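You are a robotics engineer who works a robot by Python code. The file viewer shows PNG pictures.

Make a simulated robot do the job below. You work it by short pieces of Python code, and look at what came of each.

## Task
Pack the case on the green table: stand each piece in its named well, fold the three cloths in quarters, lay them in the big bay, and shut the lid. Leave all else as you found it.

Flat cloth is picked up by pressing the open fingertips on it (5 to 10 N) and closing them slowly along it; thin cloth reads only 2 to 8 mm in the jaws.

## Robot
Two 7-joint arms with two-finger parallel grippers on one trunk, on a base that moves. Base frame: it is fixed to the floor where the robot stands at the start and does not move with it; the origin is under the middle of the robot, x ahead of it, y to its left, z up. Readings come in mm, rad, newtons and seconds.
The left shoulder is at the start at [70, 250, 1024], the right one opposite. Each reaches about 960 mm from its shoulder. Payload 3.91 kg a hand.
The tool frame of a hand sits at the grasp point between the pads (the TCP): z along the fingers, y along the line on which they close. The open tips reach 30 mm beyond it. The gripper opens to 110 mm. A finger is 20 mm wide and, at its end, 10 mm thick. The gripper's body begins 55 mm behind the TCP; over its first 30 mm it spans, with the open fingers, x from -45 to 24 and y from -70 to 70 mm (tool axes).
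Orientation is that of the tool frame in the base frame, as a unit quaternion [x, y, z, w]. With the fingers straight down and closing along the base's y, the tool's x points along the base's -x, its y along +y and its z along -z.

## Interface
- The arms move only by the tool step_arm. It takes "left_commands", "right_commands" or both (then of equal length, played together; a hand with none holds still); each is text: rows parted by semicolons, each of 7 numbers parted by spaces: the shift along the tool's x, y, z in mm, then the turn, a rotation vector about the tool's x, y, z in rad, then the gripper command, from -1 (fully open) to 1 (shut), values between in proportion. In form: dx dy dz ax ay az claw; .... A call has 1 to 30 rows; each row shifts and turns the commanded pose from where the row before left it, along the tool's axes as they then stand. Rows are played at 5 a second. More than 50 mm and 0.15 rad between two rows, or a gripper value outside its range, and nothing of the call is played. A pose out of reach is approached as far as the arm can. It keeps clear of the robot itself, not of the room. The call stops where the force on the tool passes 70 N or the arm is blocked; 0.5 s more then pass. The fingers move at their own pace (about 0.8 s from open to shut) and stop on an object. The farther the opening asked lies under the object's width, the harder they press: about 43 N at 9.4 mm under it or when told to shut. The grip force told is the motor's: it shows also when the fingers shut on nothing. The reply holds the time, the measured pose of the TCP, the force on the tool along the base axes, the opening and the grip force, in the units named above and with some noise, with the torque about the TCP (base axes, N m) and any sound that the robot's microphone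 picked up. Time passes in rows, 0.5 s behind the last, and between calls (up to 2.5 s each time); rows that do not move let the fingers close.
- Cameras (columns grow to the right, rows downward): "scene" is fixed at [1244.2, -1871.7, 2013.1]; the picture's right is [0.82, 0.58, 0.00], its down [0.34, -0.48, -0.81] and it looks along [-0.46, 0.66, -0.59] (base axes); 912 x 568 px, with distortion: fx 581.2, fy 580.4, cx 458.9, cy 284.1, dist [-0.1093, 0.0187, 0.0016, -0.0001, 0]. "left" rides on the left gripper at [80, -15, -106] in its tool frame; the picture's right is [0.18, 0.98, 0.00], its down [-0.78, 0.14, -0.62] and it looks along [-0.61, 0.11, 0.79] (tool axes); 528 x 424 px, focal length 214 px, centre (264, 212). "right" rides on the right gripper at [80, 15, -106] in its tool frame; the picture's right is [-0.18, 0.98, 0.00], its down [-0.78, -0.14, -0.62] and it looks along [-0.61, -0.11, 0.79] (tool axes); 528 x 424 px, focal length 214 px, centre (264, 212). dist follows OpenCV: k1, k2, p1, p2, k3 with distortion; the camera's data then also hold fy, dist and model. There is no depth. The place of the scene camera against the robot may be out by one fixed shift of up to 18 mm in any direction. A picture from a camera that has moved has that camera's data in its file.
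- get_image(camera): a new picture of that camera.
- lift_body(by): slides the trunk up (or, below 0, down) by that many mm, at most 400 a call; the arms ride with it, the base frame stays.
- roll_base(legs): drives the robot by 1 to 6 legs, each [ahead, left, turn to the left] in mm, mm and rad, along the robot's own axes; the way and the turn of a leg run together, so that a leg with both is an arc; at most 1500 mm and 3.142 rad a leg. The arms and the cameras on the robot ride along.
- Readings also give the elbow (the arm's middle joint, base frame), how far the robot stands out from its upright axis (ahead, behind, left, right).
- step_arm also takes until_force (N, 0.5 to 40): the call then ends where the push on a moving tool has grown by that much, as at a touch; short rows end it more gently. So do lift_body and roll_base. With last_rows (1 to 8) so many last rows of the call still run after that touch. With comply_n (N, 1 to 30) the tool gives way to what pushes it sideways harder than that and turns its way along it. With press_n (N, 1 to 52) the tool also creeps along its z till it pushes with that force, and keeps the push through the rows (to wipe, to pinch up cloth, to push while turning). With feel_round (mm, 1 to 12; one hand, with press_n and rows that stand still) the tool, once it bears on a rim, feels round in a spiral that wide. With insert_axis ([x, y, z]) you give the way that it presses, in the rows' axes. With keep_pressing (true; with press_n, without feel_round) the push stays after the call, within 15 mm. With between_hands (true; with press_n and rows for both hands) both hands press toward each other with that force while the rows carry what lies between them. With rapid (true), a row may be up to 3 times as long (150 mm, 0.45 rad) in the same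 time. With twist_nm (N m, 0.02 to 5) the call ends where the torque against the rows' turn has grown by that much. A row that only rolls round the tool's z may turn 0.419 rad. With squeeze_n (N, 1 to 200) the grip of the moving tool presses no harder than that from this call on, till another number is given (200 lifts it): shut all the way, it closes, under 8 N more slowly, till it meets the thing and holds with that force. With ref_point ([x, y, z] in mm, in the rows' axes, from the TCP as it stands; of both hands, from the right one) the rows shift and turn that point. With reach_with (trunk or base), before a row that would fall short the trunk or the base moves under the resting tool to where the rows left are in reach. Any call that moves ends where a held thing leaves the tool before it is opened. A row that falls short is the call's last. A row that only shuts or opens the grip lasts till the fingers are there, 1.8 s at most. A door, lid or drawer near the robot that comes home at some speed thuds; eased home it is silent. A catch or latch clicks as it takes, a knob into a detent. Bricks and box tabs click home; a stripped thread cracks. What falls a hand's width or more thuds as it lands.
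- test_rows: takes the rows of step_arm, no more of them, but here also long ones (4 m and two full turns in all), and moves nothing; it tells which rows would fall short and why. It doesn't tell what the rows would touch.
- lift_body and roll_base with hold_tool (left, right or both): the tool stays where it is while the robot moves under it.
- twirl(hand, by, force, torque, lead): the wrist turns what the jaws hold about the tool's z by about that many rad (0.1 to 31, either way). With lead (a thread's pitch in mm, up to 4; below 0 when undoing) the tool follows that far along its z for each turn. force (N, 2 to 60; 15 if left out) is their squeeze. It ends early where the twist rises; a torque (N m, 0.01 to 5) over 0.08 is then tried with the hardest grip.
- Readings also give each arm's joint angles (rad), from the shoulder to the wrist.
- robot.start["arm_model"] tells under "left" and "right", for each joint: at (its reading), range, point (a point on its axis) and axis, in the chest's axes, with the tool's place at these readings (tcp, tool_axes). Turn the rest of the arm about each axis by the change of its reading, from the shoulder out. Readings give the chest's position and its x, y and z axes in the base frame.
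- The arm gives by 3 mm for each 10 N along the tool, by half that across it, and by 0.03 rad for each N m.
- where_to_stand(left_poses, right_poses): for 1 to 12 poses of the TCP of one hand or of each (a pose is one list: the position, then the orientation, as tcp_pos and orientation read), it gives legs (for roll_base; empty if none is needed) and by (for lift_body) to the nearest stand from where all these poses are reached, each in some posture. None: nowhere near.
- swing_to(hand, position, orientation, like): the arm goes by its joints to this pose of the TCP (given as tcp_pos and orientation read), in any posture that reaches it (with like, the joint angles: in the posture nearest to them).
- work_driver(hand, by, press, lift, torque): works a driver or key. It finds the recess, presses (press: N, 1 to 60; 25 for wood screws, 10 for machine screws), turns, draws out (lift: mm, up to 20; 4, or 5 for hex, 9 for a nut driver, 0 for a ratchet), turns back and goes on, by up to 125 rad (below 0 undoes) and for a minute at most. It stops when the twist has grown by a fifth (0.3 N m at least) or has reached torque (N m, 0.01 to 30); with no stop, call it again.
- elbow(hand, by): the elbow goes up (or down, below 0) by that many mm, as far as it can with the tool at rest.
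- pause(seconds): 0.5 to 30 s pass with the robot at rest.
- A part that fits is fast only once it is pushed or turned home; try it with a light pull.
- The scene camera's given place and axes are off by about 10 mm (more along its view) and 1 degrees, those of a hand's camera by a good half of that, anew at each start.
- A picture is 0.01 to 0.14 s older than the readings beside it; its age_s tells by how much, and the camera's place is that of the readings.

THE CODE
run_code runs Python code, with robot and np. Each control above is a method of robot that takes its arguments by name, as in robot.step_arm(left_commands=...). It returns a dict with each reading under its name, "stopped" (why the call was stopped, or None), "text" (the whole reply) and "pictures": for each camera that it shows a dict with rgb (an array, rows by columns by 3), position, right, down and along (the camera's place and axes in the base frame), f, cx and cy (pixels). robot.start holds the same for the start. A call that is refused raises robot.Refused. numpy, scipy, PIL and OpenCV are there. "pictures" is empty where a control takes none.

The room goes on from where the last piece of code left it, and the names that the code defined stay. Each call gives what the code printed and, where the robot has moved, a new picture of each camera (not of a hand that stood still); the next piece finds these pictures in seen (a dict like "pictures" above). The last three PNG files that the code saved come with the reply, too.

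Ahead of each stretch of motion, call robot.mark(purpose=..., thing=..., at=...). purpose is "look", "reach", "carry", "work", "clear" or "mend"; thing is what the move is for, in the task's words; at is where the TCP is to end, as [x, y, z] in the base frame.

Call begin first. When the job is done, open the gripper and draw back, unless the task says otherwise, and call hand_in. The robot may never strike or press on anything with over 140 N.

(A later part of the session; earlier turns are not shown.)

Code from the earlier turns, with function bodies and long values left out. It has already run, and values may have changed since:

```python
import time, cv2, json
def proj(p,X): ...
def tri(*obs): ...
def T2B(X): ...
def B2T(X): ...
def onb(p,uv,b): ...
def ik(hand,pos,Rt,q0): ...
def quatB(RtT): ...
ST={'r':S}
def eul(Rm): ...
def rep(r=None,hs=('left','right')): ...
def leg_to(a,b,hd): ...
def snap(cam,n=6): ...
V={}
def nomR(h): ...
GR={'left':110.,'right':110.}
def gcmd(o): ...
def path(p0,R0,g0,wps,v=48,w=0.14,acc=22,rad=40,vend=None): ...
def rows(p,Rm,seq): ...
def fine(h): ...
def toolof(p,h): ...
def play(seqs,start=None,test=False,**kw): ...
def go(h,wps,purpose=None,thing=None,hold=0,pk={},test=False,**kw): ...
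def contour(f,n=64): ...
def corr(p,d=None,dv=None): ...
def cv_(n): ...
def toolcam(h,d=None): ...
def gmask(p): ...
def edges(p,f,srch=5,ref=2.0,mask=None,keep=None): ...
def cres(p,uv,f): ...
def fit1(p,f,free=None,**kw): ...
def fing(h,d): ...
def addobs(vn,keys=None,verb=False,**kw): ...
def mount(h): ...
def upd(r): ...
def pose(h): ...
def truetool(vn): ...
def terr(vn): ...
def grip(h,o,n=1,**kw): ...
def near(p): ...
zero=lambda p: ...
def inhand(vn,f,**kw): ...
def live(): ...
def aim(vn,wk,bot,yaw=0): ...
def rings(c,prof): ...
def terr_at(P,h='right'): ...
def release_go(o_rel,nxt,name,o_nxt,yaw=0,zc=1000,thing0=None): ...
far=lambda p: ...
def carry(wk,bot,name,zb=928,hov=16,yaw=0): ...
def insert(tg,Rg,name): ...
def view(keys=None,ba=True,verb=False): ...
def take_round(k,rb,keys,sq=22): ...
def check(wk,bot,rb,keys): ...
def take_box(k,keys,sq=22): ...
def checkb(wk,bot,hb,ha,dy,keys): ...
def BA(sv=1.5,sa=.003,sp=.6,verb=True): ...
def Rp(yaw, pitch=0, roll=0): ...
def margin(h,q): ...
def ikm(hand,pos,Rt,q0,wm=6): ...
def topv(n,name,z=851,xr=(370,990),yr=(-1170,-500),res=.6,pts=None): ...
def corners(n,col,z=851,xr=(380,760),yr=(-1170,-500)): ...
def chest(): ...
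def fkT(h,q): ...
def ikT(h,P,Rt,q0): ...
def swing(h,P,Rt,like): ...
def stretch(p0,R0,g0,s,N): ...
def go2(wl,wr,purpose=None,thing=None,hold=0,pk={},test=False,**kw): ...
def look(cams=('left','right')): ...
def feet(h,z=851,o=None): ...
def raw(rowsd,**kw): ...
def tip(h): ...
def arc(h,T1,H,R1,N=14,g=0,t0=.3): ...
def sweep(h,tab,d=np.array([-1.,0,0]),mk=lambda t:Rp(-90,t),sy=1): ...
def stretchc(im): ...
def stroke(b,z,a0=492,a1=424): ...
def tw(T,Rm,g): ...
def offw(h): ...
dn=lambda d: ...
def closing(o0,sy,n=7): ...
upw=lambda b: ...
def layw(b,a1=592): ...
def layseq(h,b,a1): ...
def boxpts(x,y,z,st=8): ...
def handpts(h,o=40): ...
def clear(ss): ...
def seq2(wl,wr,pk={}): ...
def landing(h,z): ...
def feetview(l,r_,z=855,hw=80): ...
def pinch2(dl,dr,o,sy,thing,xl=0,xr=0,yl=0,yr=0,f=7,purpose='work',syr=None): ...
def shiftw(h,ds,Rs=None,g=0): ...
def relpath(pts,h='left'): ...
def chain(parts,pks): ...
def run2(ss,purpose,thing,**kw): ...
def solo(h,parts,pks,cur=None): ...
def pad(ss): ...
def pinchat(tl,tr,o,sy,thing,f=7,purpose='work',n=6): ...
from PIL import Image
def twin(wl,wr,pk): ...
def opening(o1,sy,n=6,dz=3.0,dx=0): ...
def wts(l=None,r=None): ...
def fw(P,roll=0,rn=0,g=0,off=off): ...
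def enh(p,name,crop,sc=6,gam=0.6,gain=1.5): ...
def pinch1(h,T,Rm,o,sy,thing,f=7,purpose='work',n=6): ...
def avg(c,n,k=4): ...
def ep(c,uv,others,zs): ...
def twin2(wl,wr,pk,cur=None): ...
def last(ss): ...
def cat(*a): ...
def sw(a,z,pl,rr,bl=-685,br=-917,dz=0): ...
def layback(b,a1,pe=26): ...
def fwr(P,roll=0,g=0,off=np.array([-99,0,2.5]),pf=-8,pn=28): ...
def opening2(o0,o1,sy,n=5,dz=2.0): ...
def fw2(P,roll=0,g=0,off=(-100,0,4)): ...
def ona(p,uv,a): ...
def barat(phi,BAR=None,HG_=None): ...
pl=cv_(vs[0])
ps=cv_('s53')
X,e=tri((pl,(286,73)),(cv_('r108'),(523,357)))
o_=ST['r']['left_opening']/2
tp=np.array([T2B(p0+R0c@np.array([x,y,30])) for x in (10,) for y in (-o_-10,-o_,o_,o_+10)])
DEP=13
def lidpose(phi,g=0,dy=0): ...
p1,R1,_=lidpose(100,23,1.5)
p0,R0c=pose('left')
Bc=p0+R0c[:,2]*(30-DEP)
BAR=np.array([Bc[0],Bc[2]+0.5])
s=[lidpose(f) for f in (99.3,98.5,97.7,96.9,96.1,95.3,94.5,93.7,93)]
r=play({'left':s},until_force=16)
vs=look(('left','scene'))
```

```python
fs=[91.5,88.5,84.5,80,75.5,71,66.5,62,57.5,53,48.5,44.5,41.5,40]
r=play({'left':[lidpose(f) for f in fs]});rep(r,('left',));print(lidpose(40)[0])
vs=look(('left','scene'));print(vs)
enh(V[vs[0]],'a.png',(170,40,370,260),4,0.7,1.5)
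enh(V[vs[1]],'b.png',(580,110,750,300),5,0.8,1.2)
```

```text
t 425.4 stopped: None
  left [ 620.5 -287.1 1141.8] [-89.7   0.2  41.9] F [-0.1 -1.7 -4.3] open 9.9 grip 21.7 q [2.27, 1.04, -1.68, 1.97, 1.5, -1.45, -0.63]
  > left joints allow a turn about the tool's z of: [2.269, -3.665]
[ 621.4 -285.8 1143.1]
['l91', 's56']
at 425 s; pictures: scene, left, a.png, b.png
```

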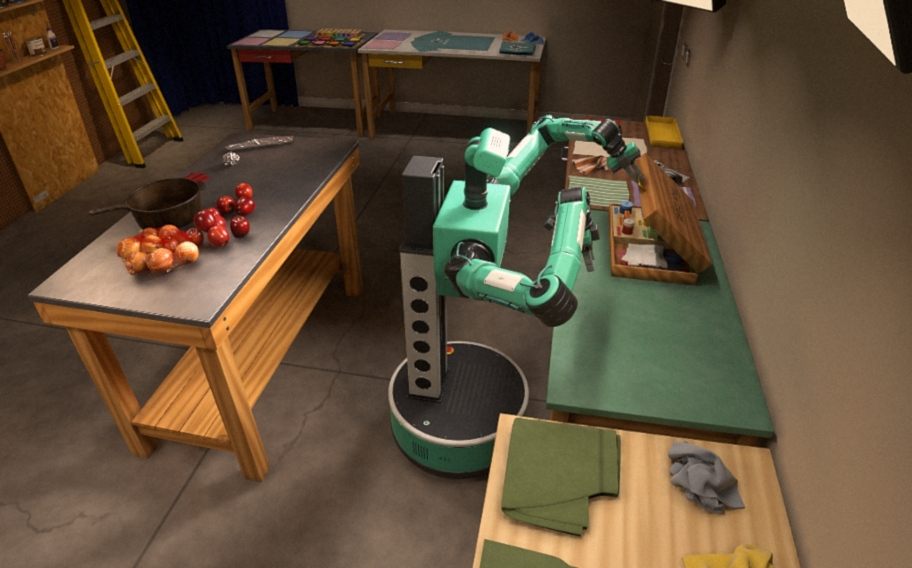

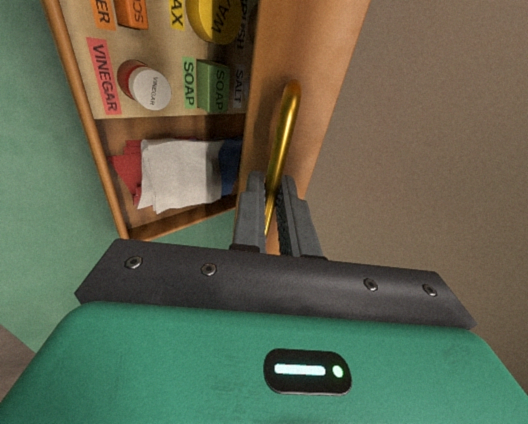

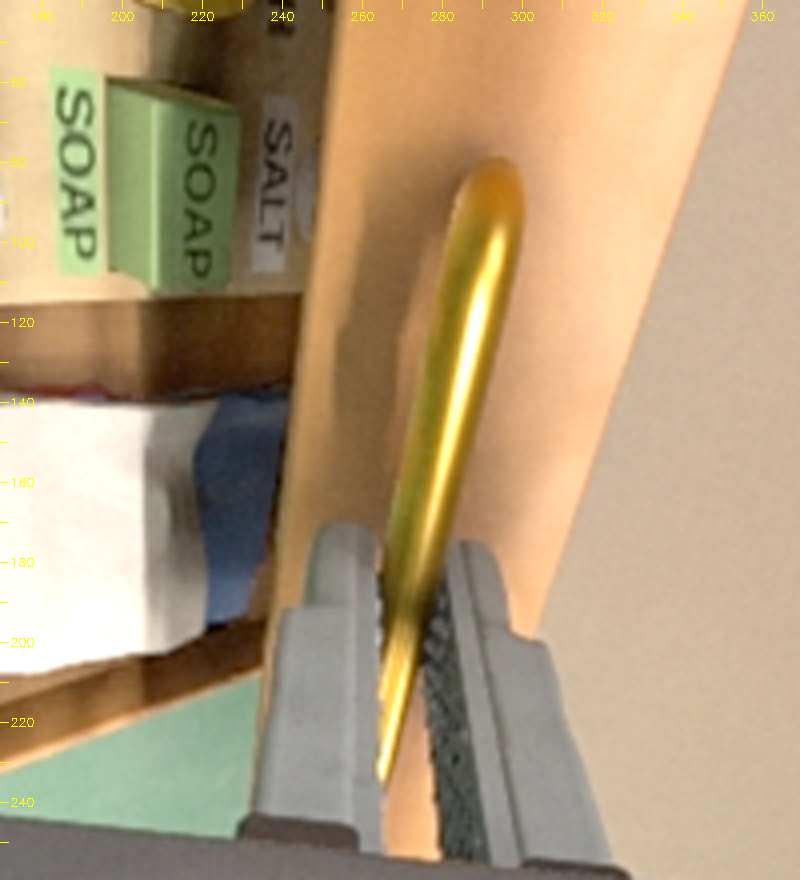

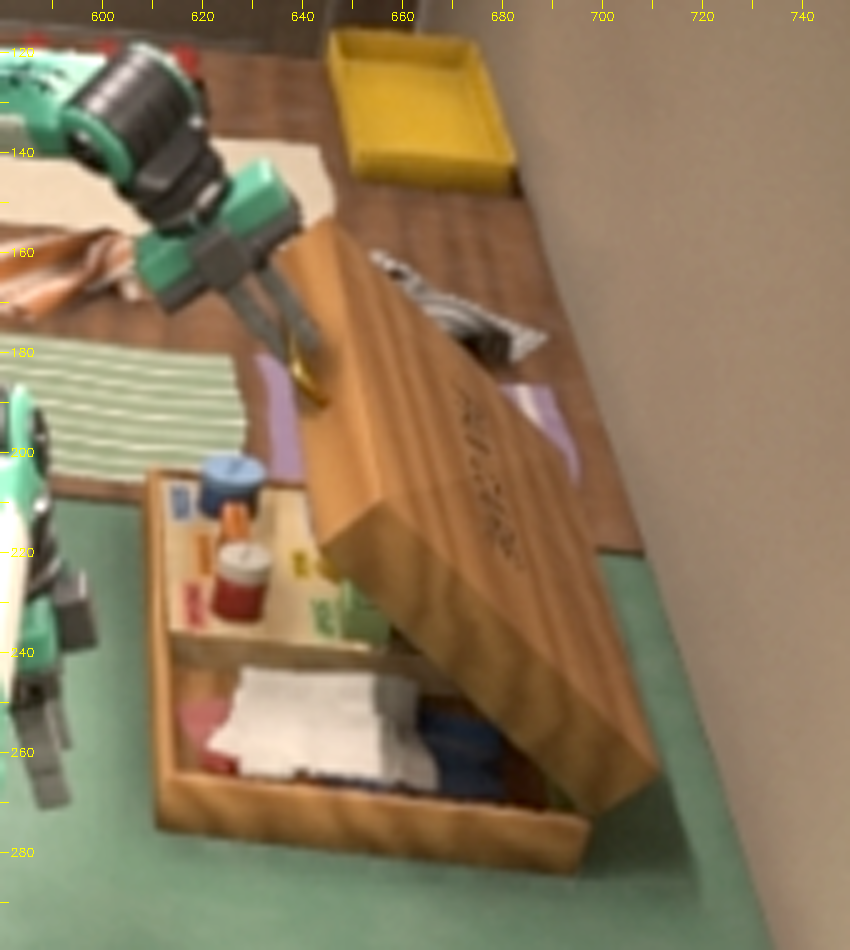

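```python
fs=[38.5,35.5,31.5,27,22.5,18,14,10.5,7.5,5.5,4.3]
r=play({'left':[lidpose(f) for f in fs]});rep(r,('left',));print(lidpose(4.3)[0])
F0=B2T(r['left_contact_force'])
if not r['stopped'] and np.linalg.norm(F0)<20:
    r=play({'left':[lidpose(f) for f in np.arange(3.8,-2.3,-0.45)]},until_force=9);rep(r,('left',));print(tip('left'))
vs=look(('left','right','scene'));print(vs)
enh(V[vs[0]],'a.png',(120,0,420,280),3,0.7,1.5)
enh(V[vs[2]],'b.png',(570,160,730,300),6,0.8,1.2)
```

```text
t 428.0 stopped: None
  left [ 533.5 -286.5  968.7] [-89.7   0.6  29.4] F [ 0.2 -5.7 -3.6] open 9.9 grip 21.5 q [2.13, 1.23, -1.82, 2.32, 1.44, -1.4, -0.47]
  > left joints allow a turn about the tool's z of: [2.443, -3.491]
[ 533.2 -285.8  967.6]
t 430.7 stopped: stopped in row 11 (left hand): the force on the tool changed by as much as was asked; the commanded pose now lies on the row's line, as far along as the tool got
  left [ 531.  -286.5  946.4] [-89.7   0.2  28. ] F [ 0.1 -6.5 -2.6] open 9.9 grip 21.5 q [2.08, 1.24, -1.83, 2.33, 1.41, -1.39, -0.46]
  > left joints allow a turn about the tool's z of: [2.443, -3.491]
  > stopped in row 11 (left hand): the force on the tool changed by as much as was asked; the commanded pose now lies on the row's line, as far along as the tool got
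[ 545.1 -286.5  919.9]
['l92', 'r112', 's57']
at 431 s; pictures: scene, left, a.png, b.png
```

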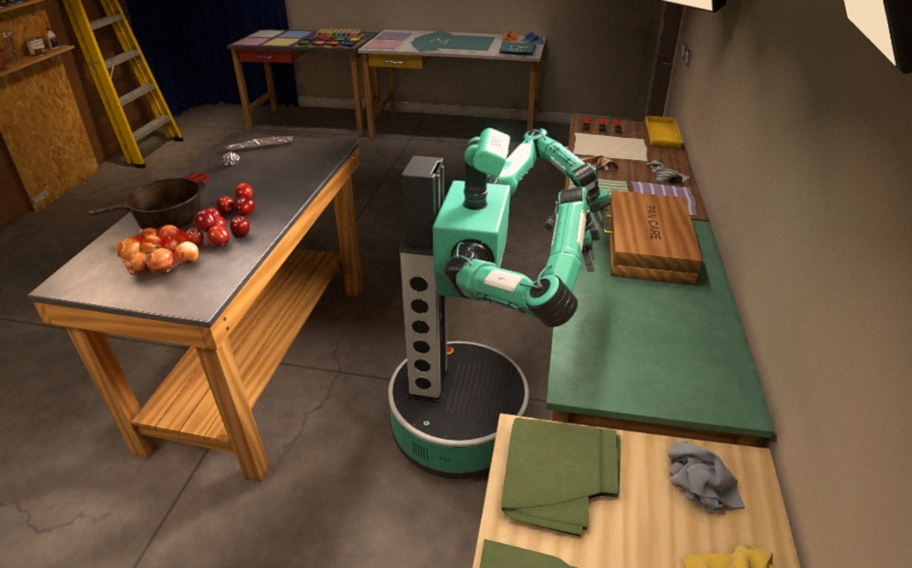

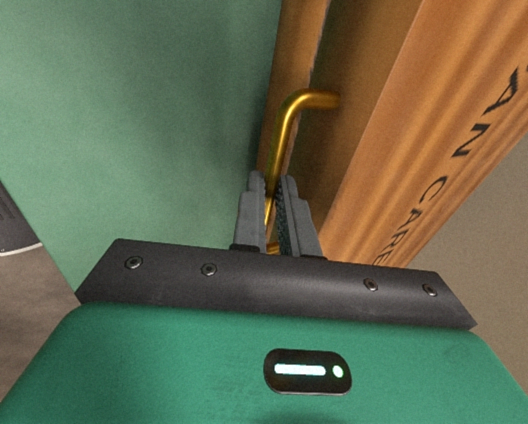

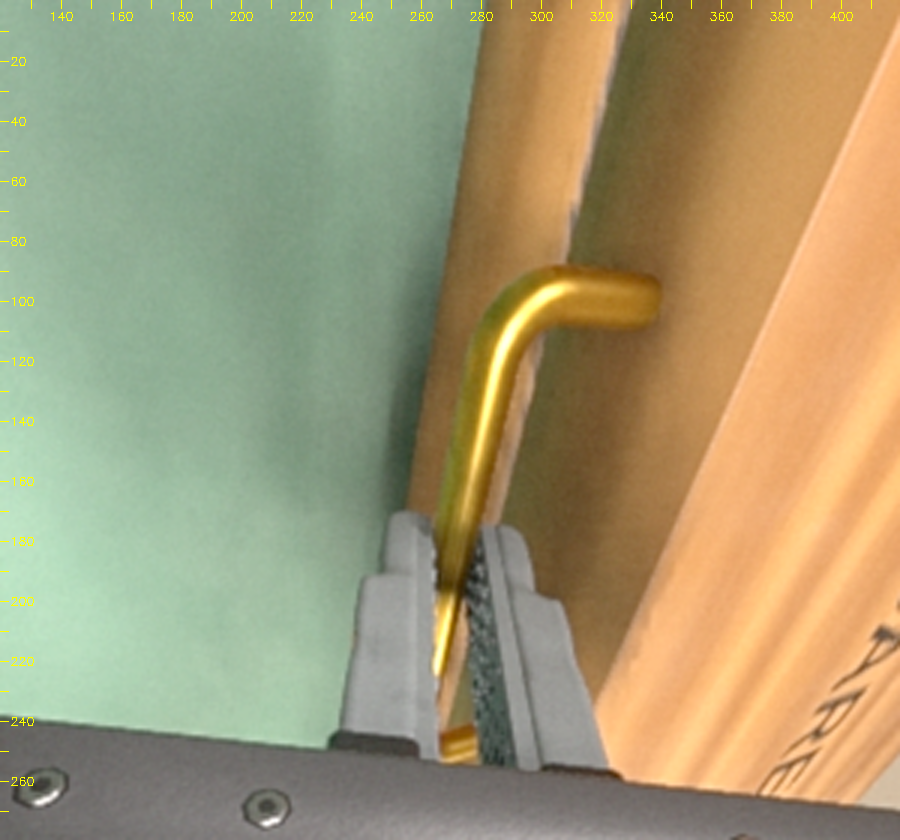

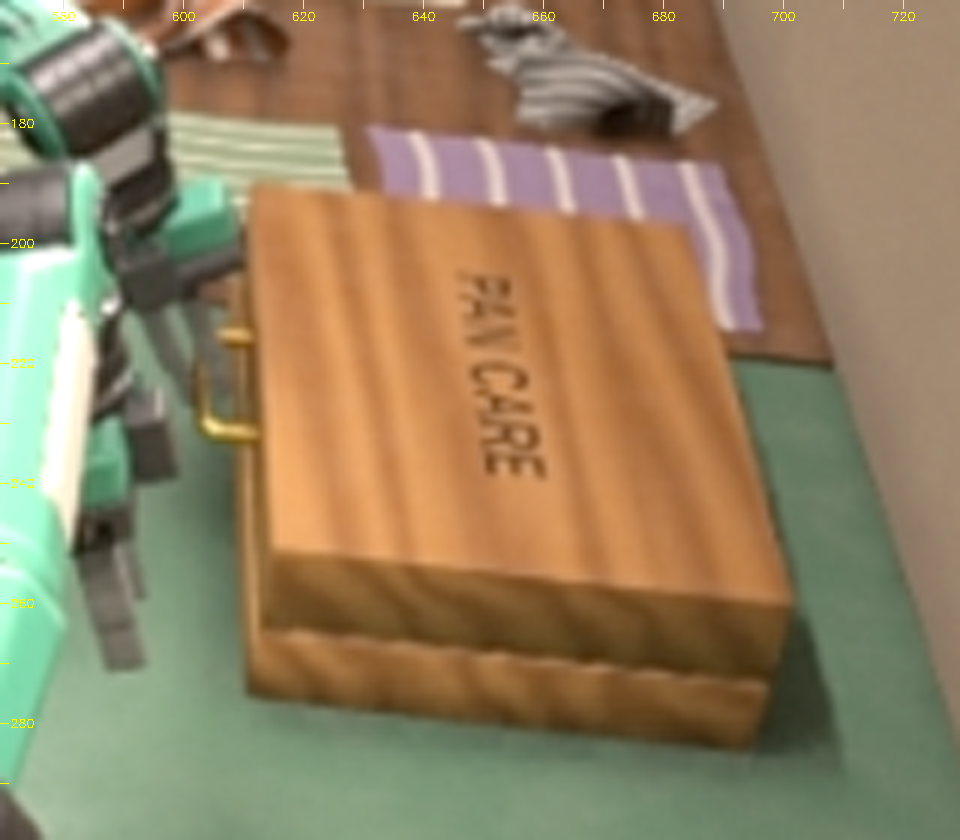

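```python
ps=cv_('s57');S_=avg('scene','s57',16)
enh(S_,'a.png',(604,244,710,290),10,0.8,1.25)
for nm,u,b in [('top front R',(614.7,251.5),-517),('top back R',(701.7,260.5),-517),('seam front',(613,264.5),-517),('seam back',(697.5,273.5),-517),('bot front',(611,275),-517),('bot back',(694.5,284.5),-517)]:
    print(nm,onb(ps,u,b))
enh(avg('left','l92',8),'b.png',(270,0,350,90),11,0.7,1.5)
enh(avg('right','r112',8),'c.png',(370,60,528,260),5,0.7,1.4)
print(ST['r']['text'][-700:])
```

```text
top front R [ 571.  -517.   949.6]
top back R [ 860.7 -517.   952.4]
seam front [ 573.5 -517.   896.8]
seam back [ 859.4 -517.   899. ]
bot front [ 573.5 -517.   852.5]
bot back [ 860.2 -517.   852.8]
tact_force: [0.0, -0.5, 0.2]
right_moment: [0.07, -0.02, 0.02]
right_opening: 49.4
right_finger_force: 0.0
right_joint angles: [2.093, 0.813, -1.379, 2.229, -1.281, 1.745, -1.681]
right_elbow: [798.0, -865.2, 1171.0]
left joints allow a turn about the tool's z of: [2.443, -3.491]
trunk travel left (down, up): [-459.0, 481.0]
robot x, y, heading: [287.8, -518.0, 0.439]
stands out: [510.0, 290.0, 700.0, 600.0]
chest position: [291.3, -518.4, 1022.8]
chest axes: [[0.908, 0.4189, -0.0032], [-0.4189, 0.908, 0.0003], [0.003, 0.0011, 1.0]]
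stopped in row 11 (left hand): the force on the tool changed by as much as was asked; the commanded pose now lies on the row's line, as far along as the tool got
at 431 s; pictures: a.png, b.png, c.png
```

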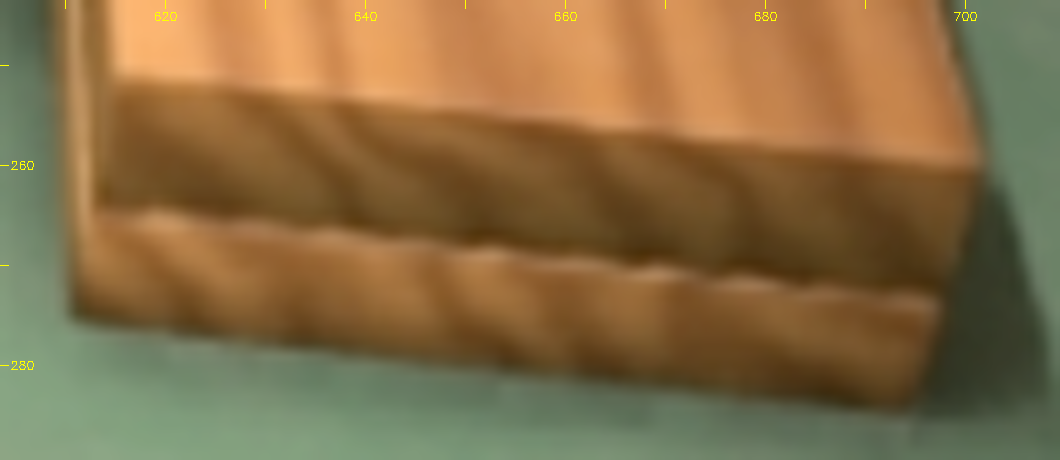

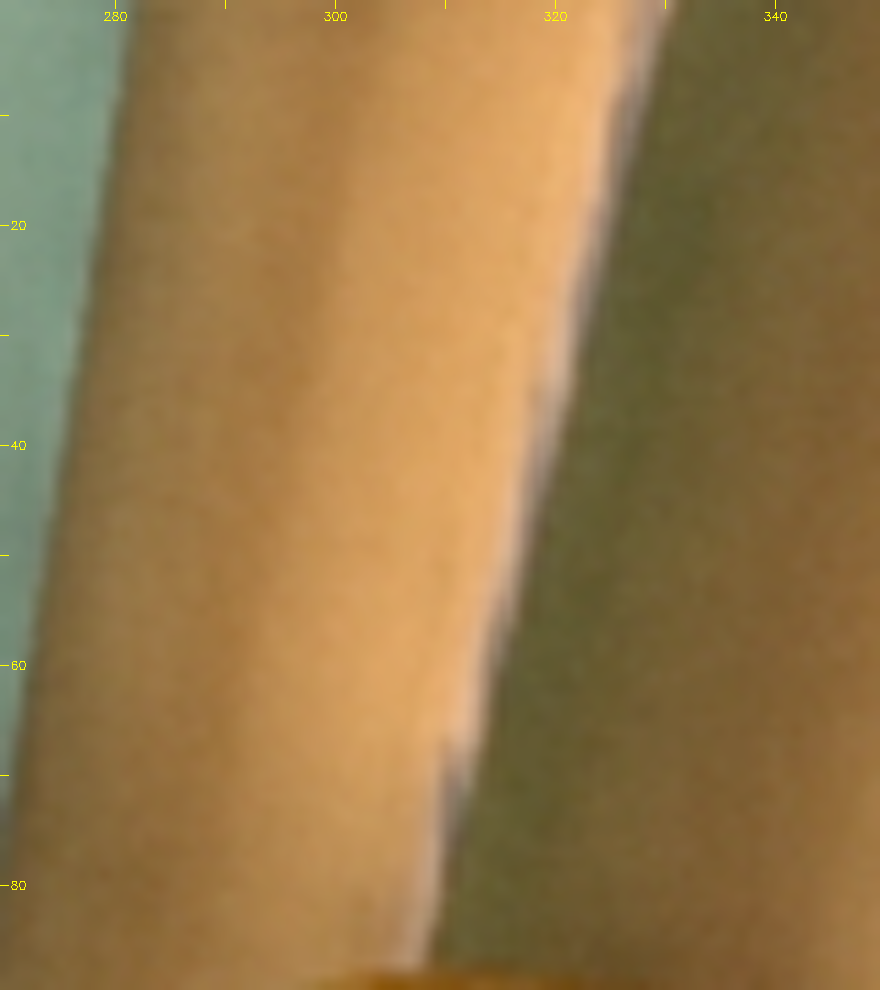

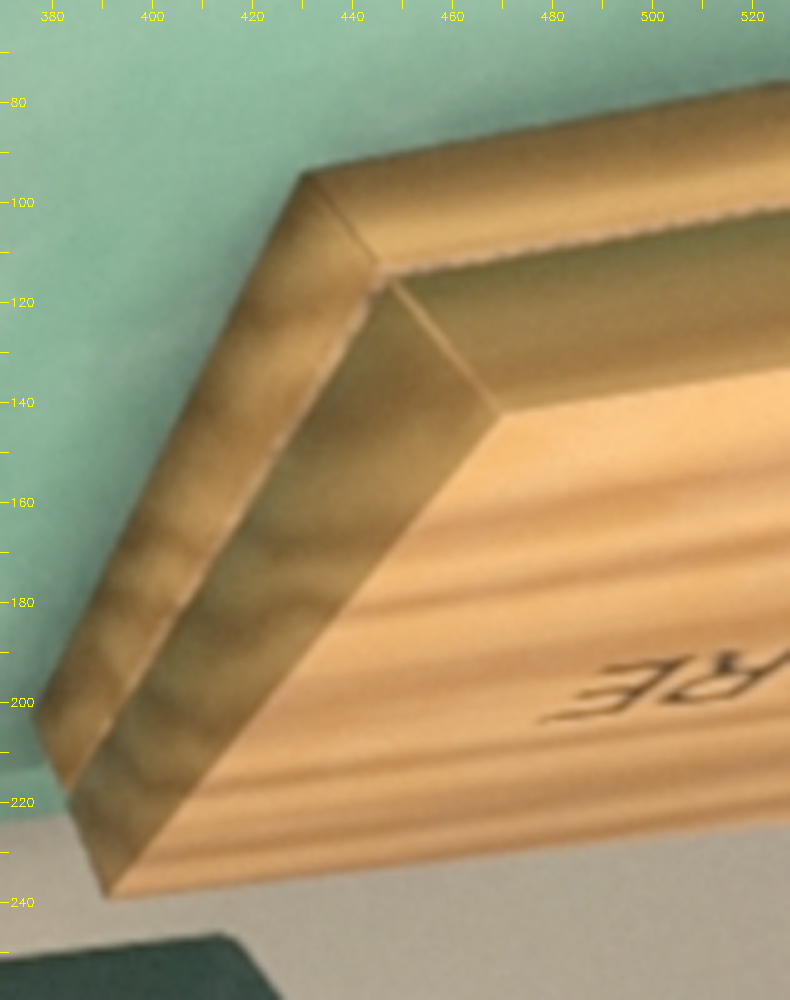

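```python
p0,R0c=pose('left');T0=tip('left')
s0=[(p0+np.array([0,0,-0.7]),R0c,16),(p0-R0c[:,1]*1.0+np.array([0,0,-0.7]),R0c,23),(p0-R0c[:,1]*1.5+np.array([0,0,-0.7]),R0c,23)]
s1=path(*s0[-1],[tw(T0-R0c[:,2]*32-R0c[:,1]*1.5,Rp(-90,26,0),23),tw([505,-270,1010],Rp(-90,16,0),45),tw([470,-235,1070],Rp(-90,10,0),70)],v=40,acc=12,rad=25)
s=s0+s1;play({'left':s},test=True)
robot.mark(purpose='clear',thing='lid',at=[float(x) for x in T2B(s[-1][0])])
r=play({'left':s},squeeze_n=200);rep(r)
vs=look(('left','right','scene'));print(vs)
enh(avg('scene',vs[2],10),'a.png',(540,100,790,440),3,0.8,1.2)
enh(avg('right',vs[1],8),'b.png',(370,60,528,260),5,0.7,1.4)
```

```text
every row is in reach
t 435.4 stopped: None
  left [ 466.3 -234.8 1100.6] [-90.6  -0.9   9.4] F [-0.9 -0.6  0.1] open 70.7 grip 0.0 q [2.33, 1.22, -1.64, 2.08, 1.99, -1.9, -0.67]
  right [ 469.  -759.  1077.5] [-0.2 20.  -0. ] F [-0.3 -0.4  0.2] open 49.4 grip 0.0 q [2.09, 0.81, -1.38, 2.23, -1.28, 1.74, -1.68]
  > left joints allow a turn about the tool's z of: [2.269, -3.665]
['l93', 'r113', 's58']
at 435 s; pictures: scene, left, a.png, b.png
```

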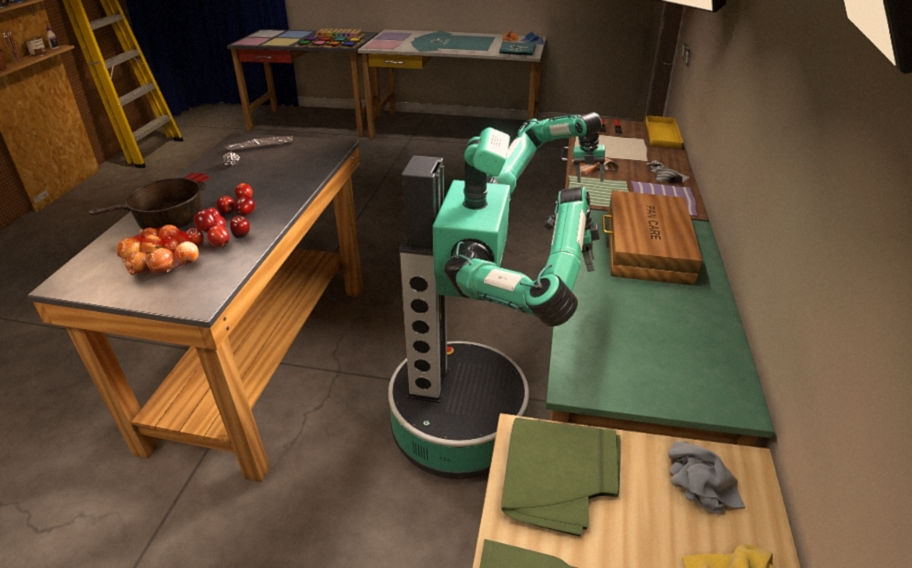

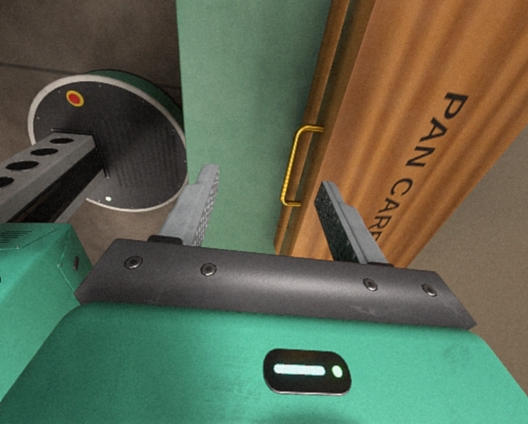

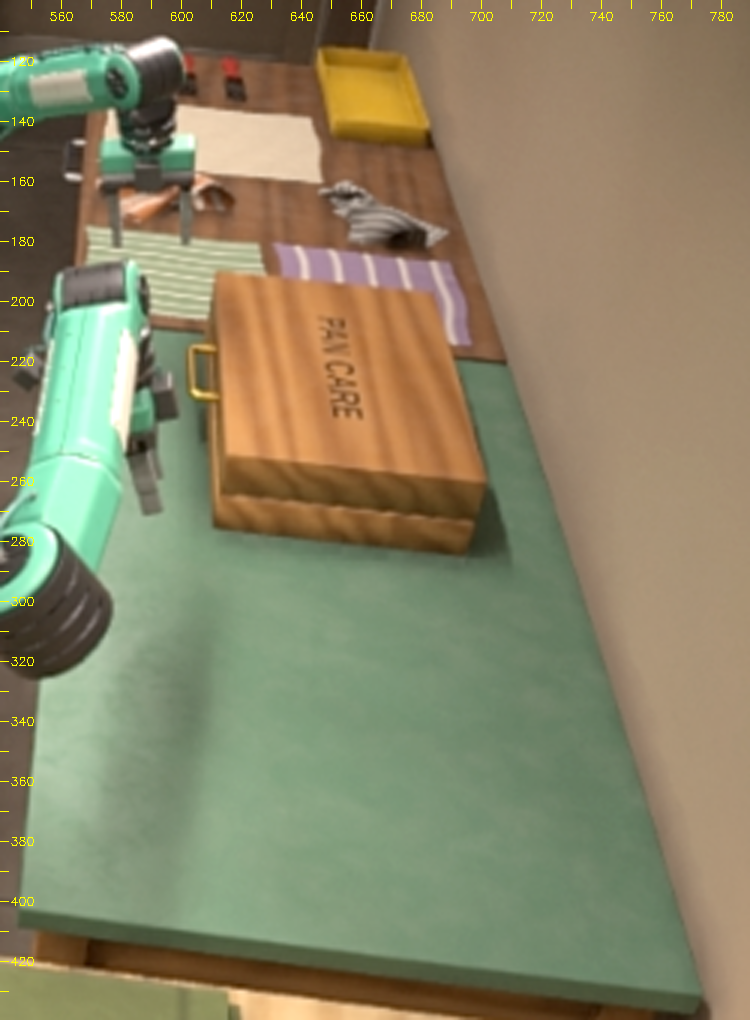

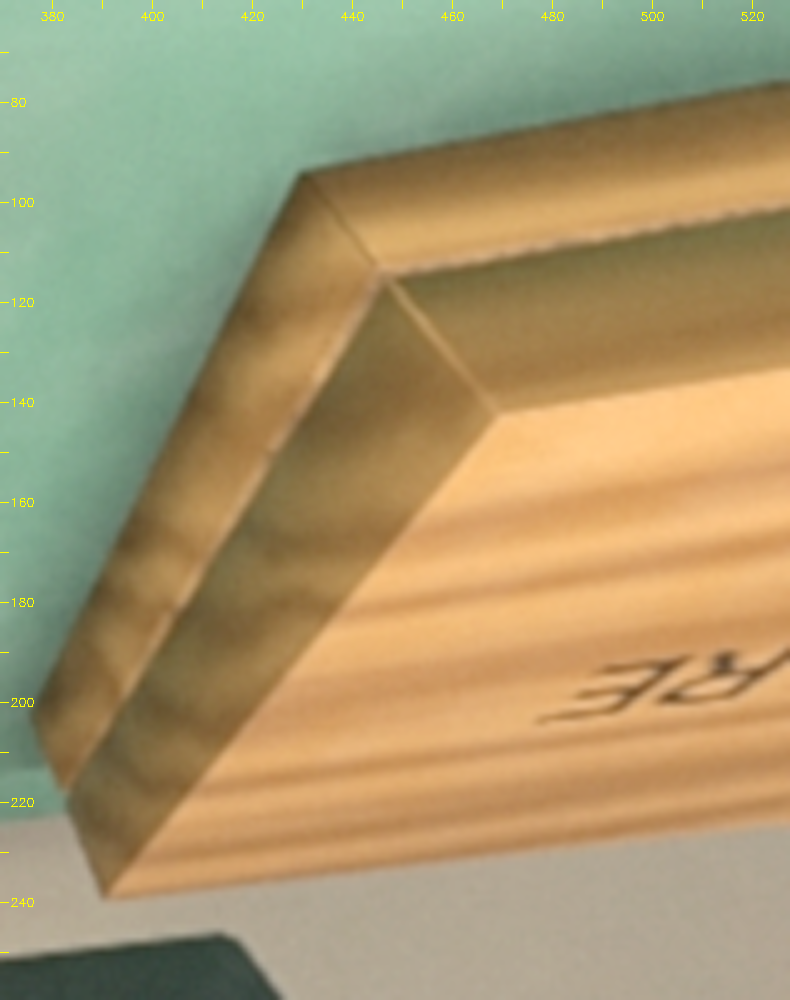

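```python
A=robot.start['pictures']['scene']['rgb'].astype(np.float32);B=V['s58']['rgb'].astype(np.float32)
g=(A.reshape(-1,3).mean(0)/B.reshape(-1,3).mean(0))
D=cv2.GaussianBlur(np.abs(cv2.GaussianBlur(A,(0,0),1)-cv2.GaussianBlur(B*np.median(A/(B+1),axis=(0,1)),(0,0),1)).max(2),(0,0),0.7)
Image.fromarray(np.clip(D*4,0,255).astype(np.uint8)).save('a.png');Image.fromarray(A.astype(np.uint8)).save('b.png')
```

```text
at 435 s; pictures: a.png, b.png
```

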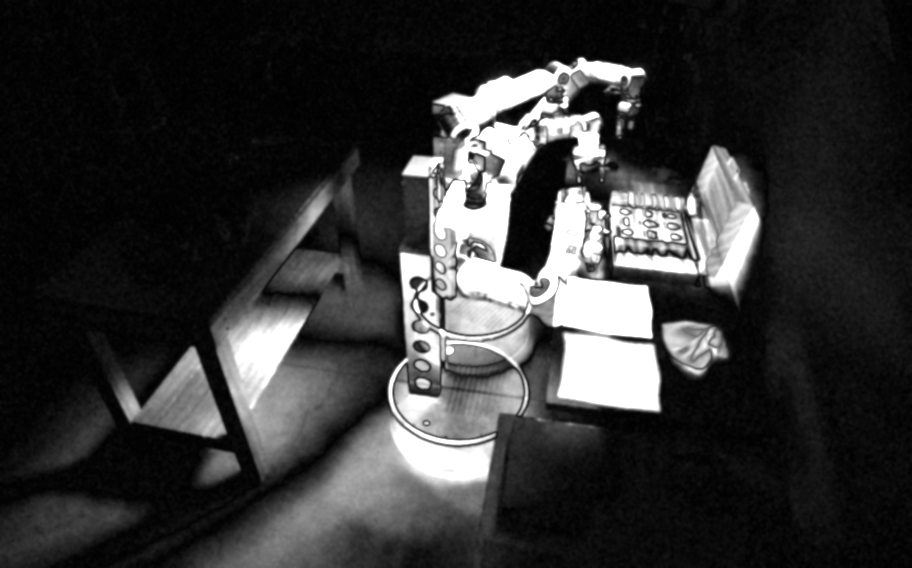

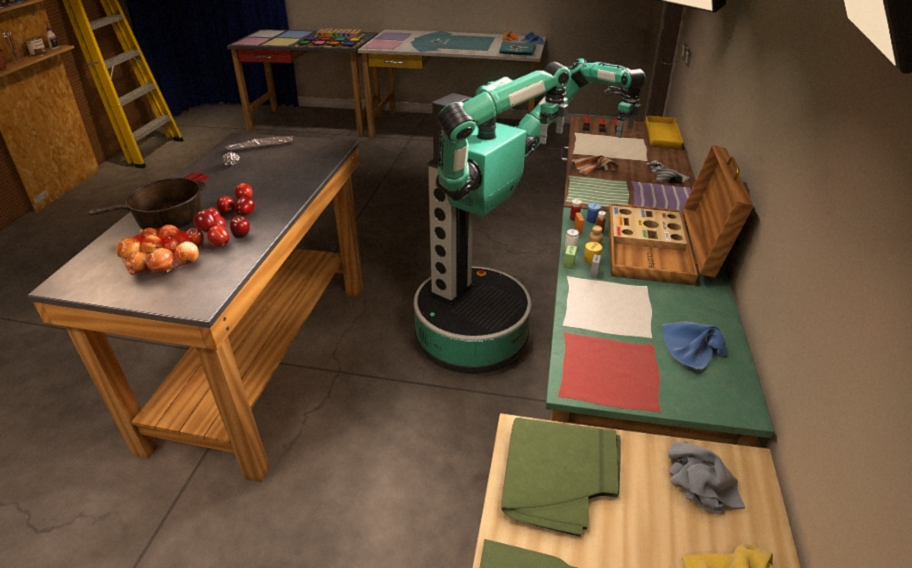

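Request:
hand_in()

```text
Handed in.
```

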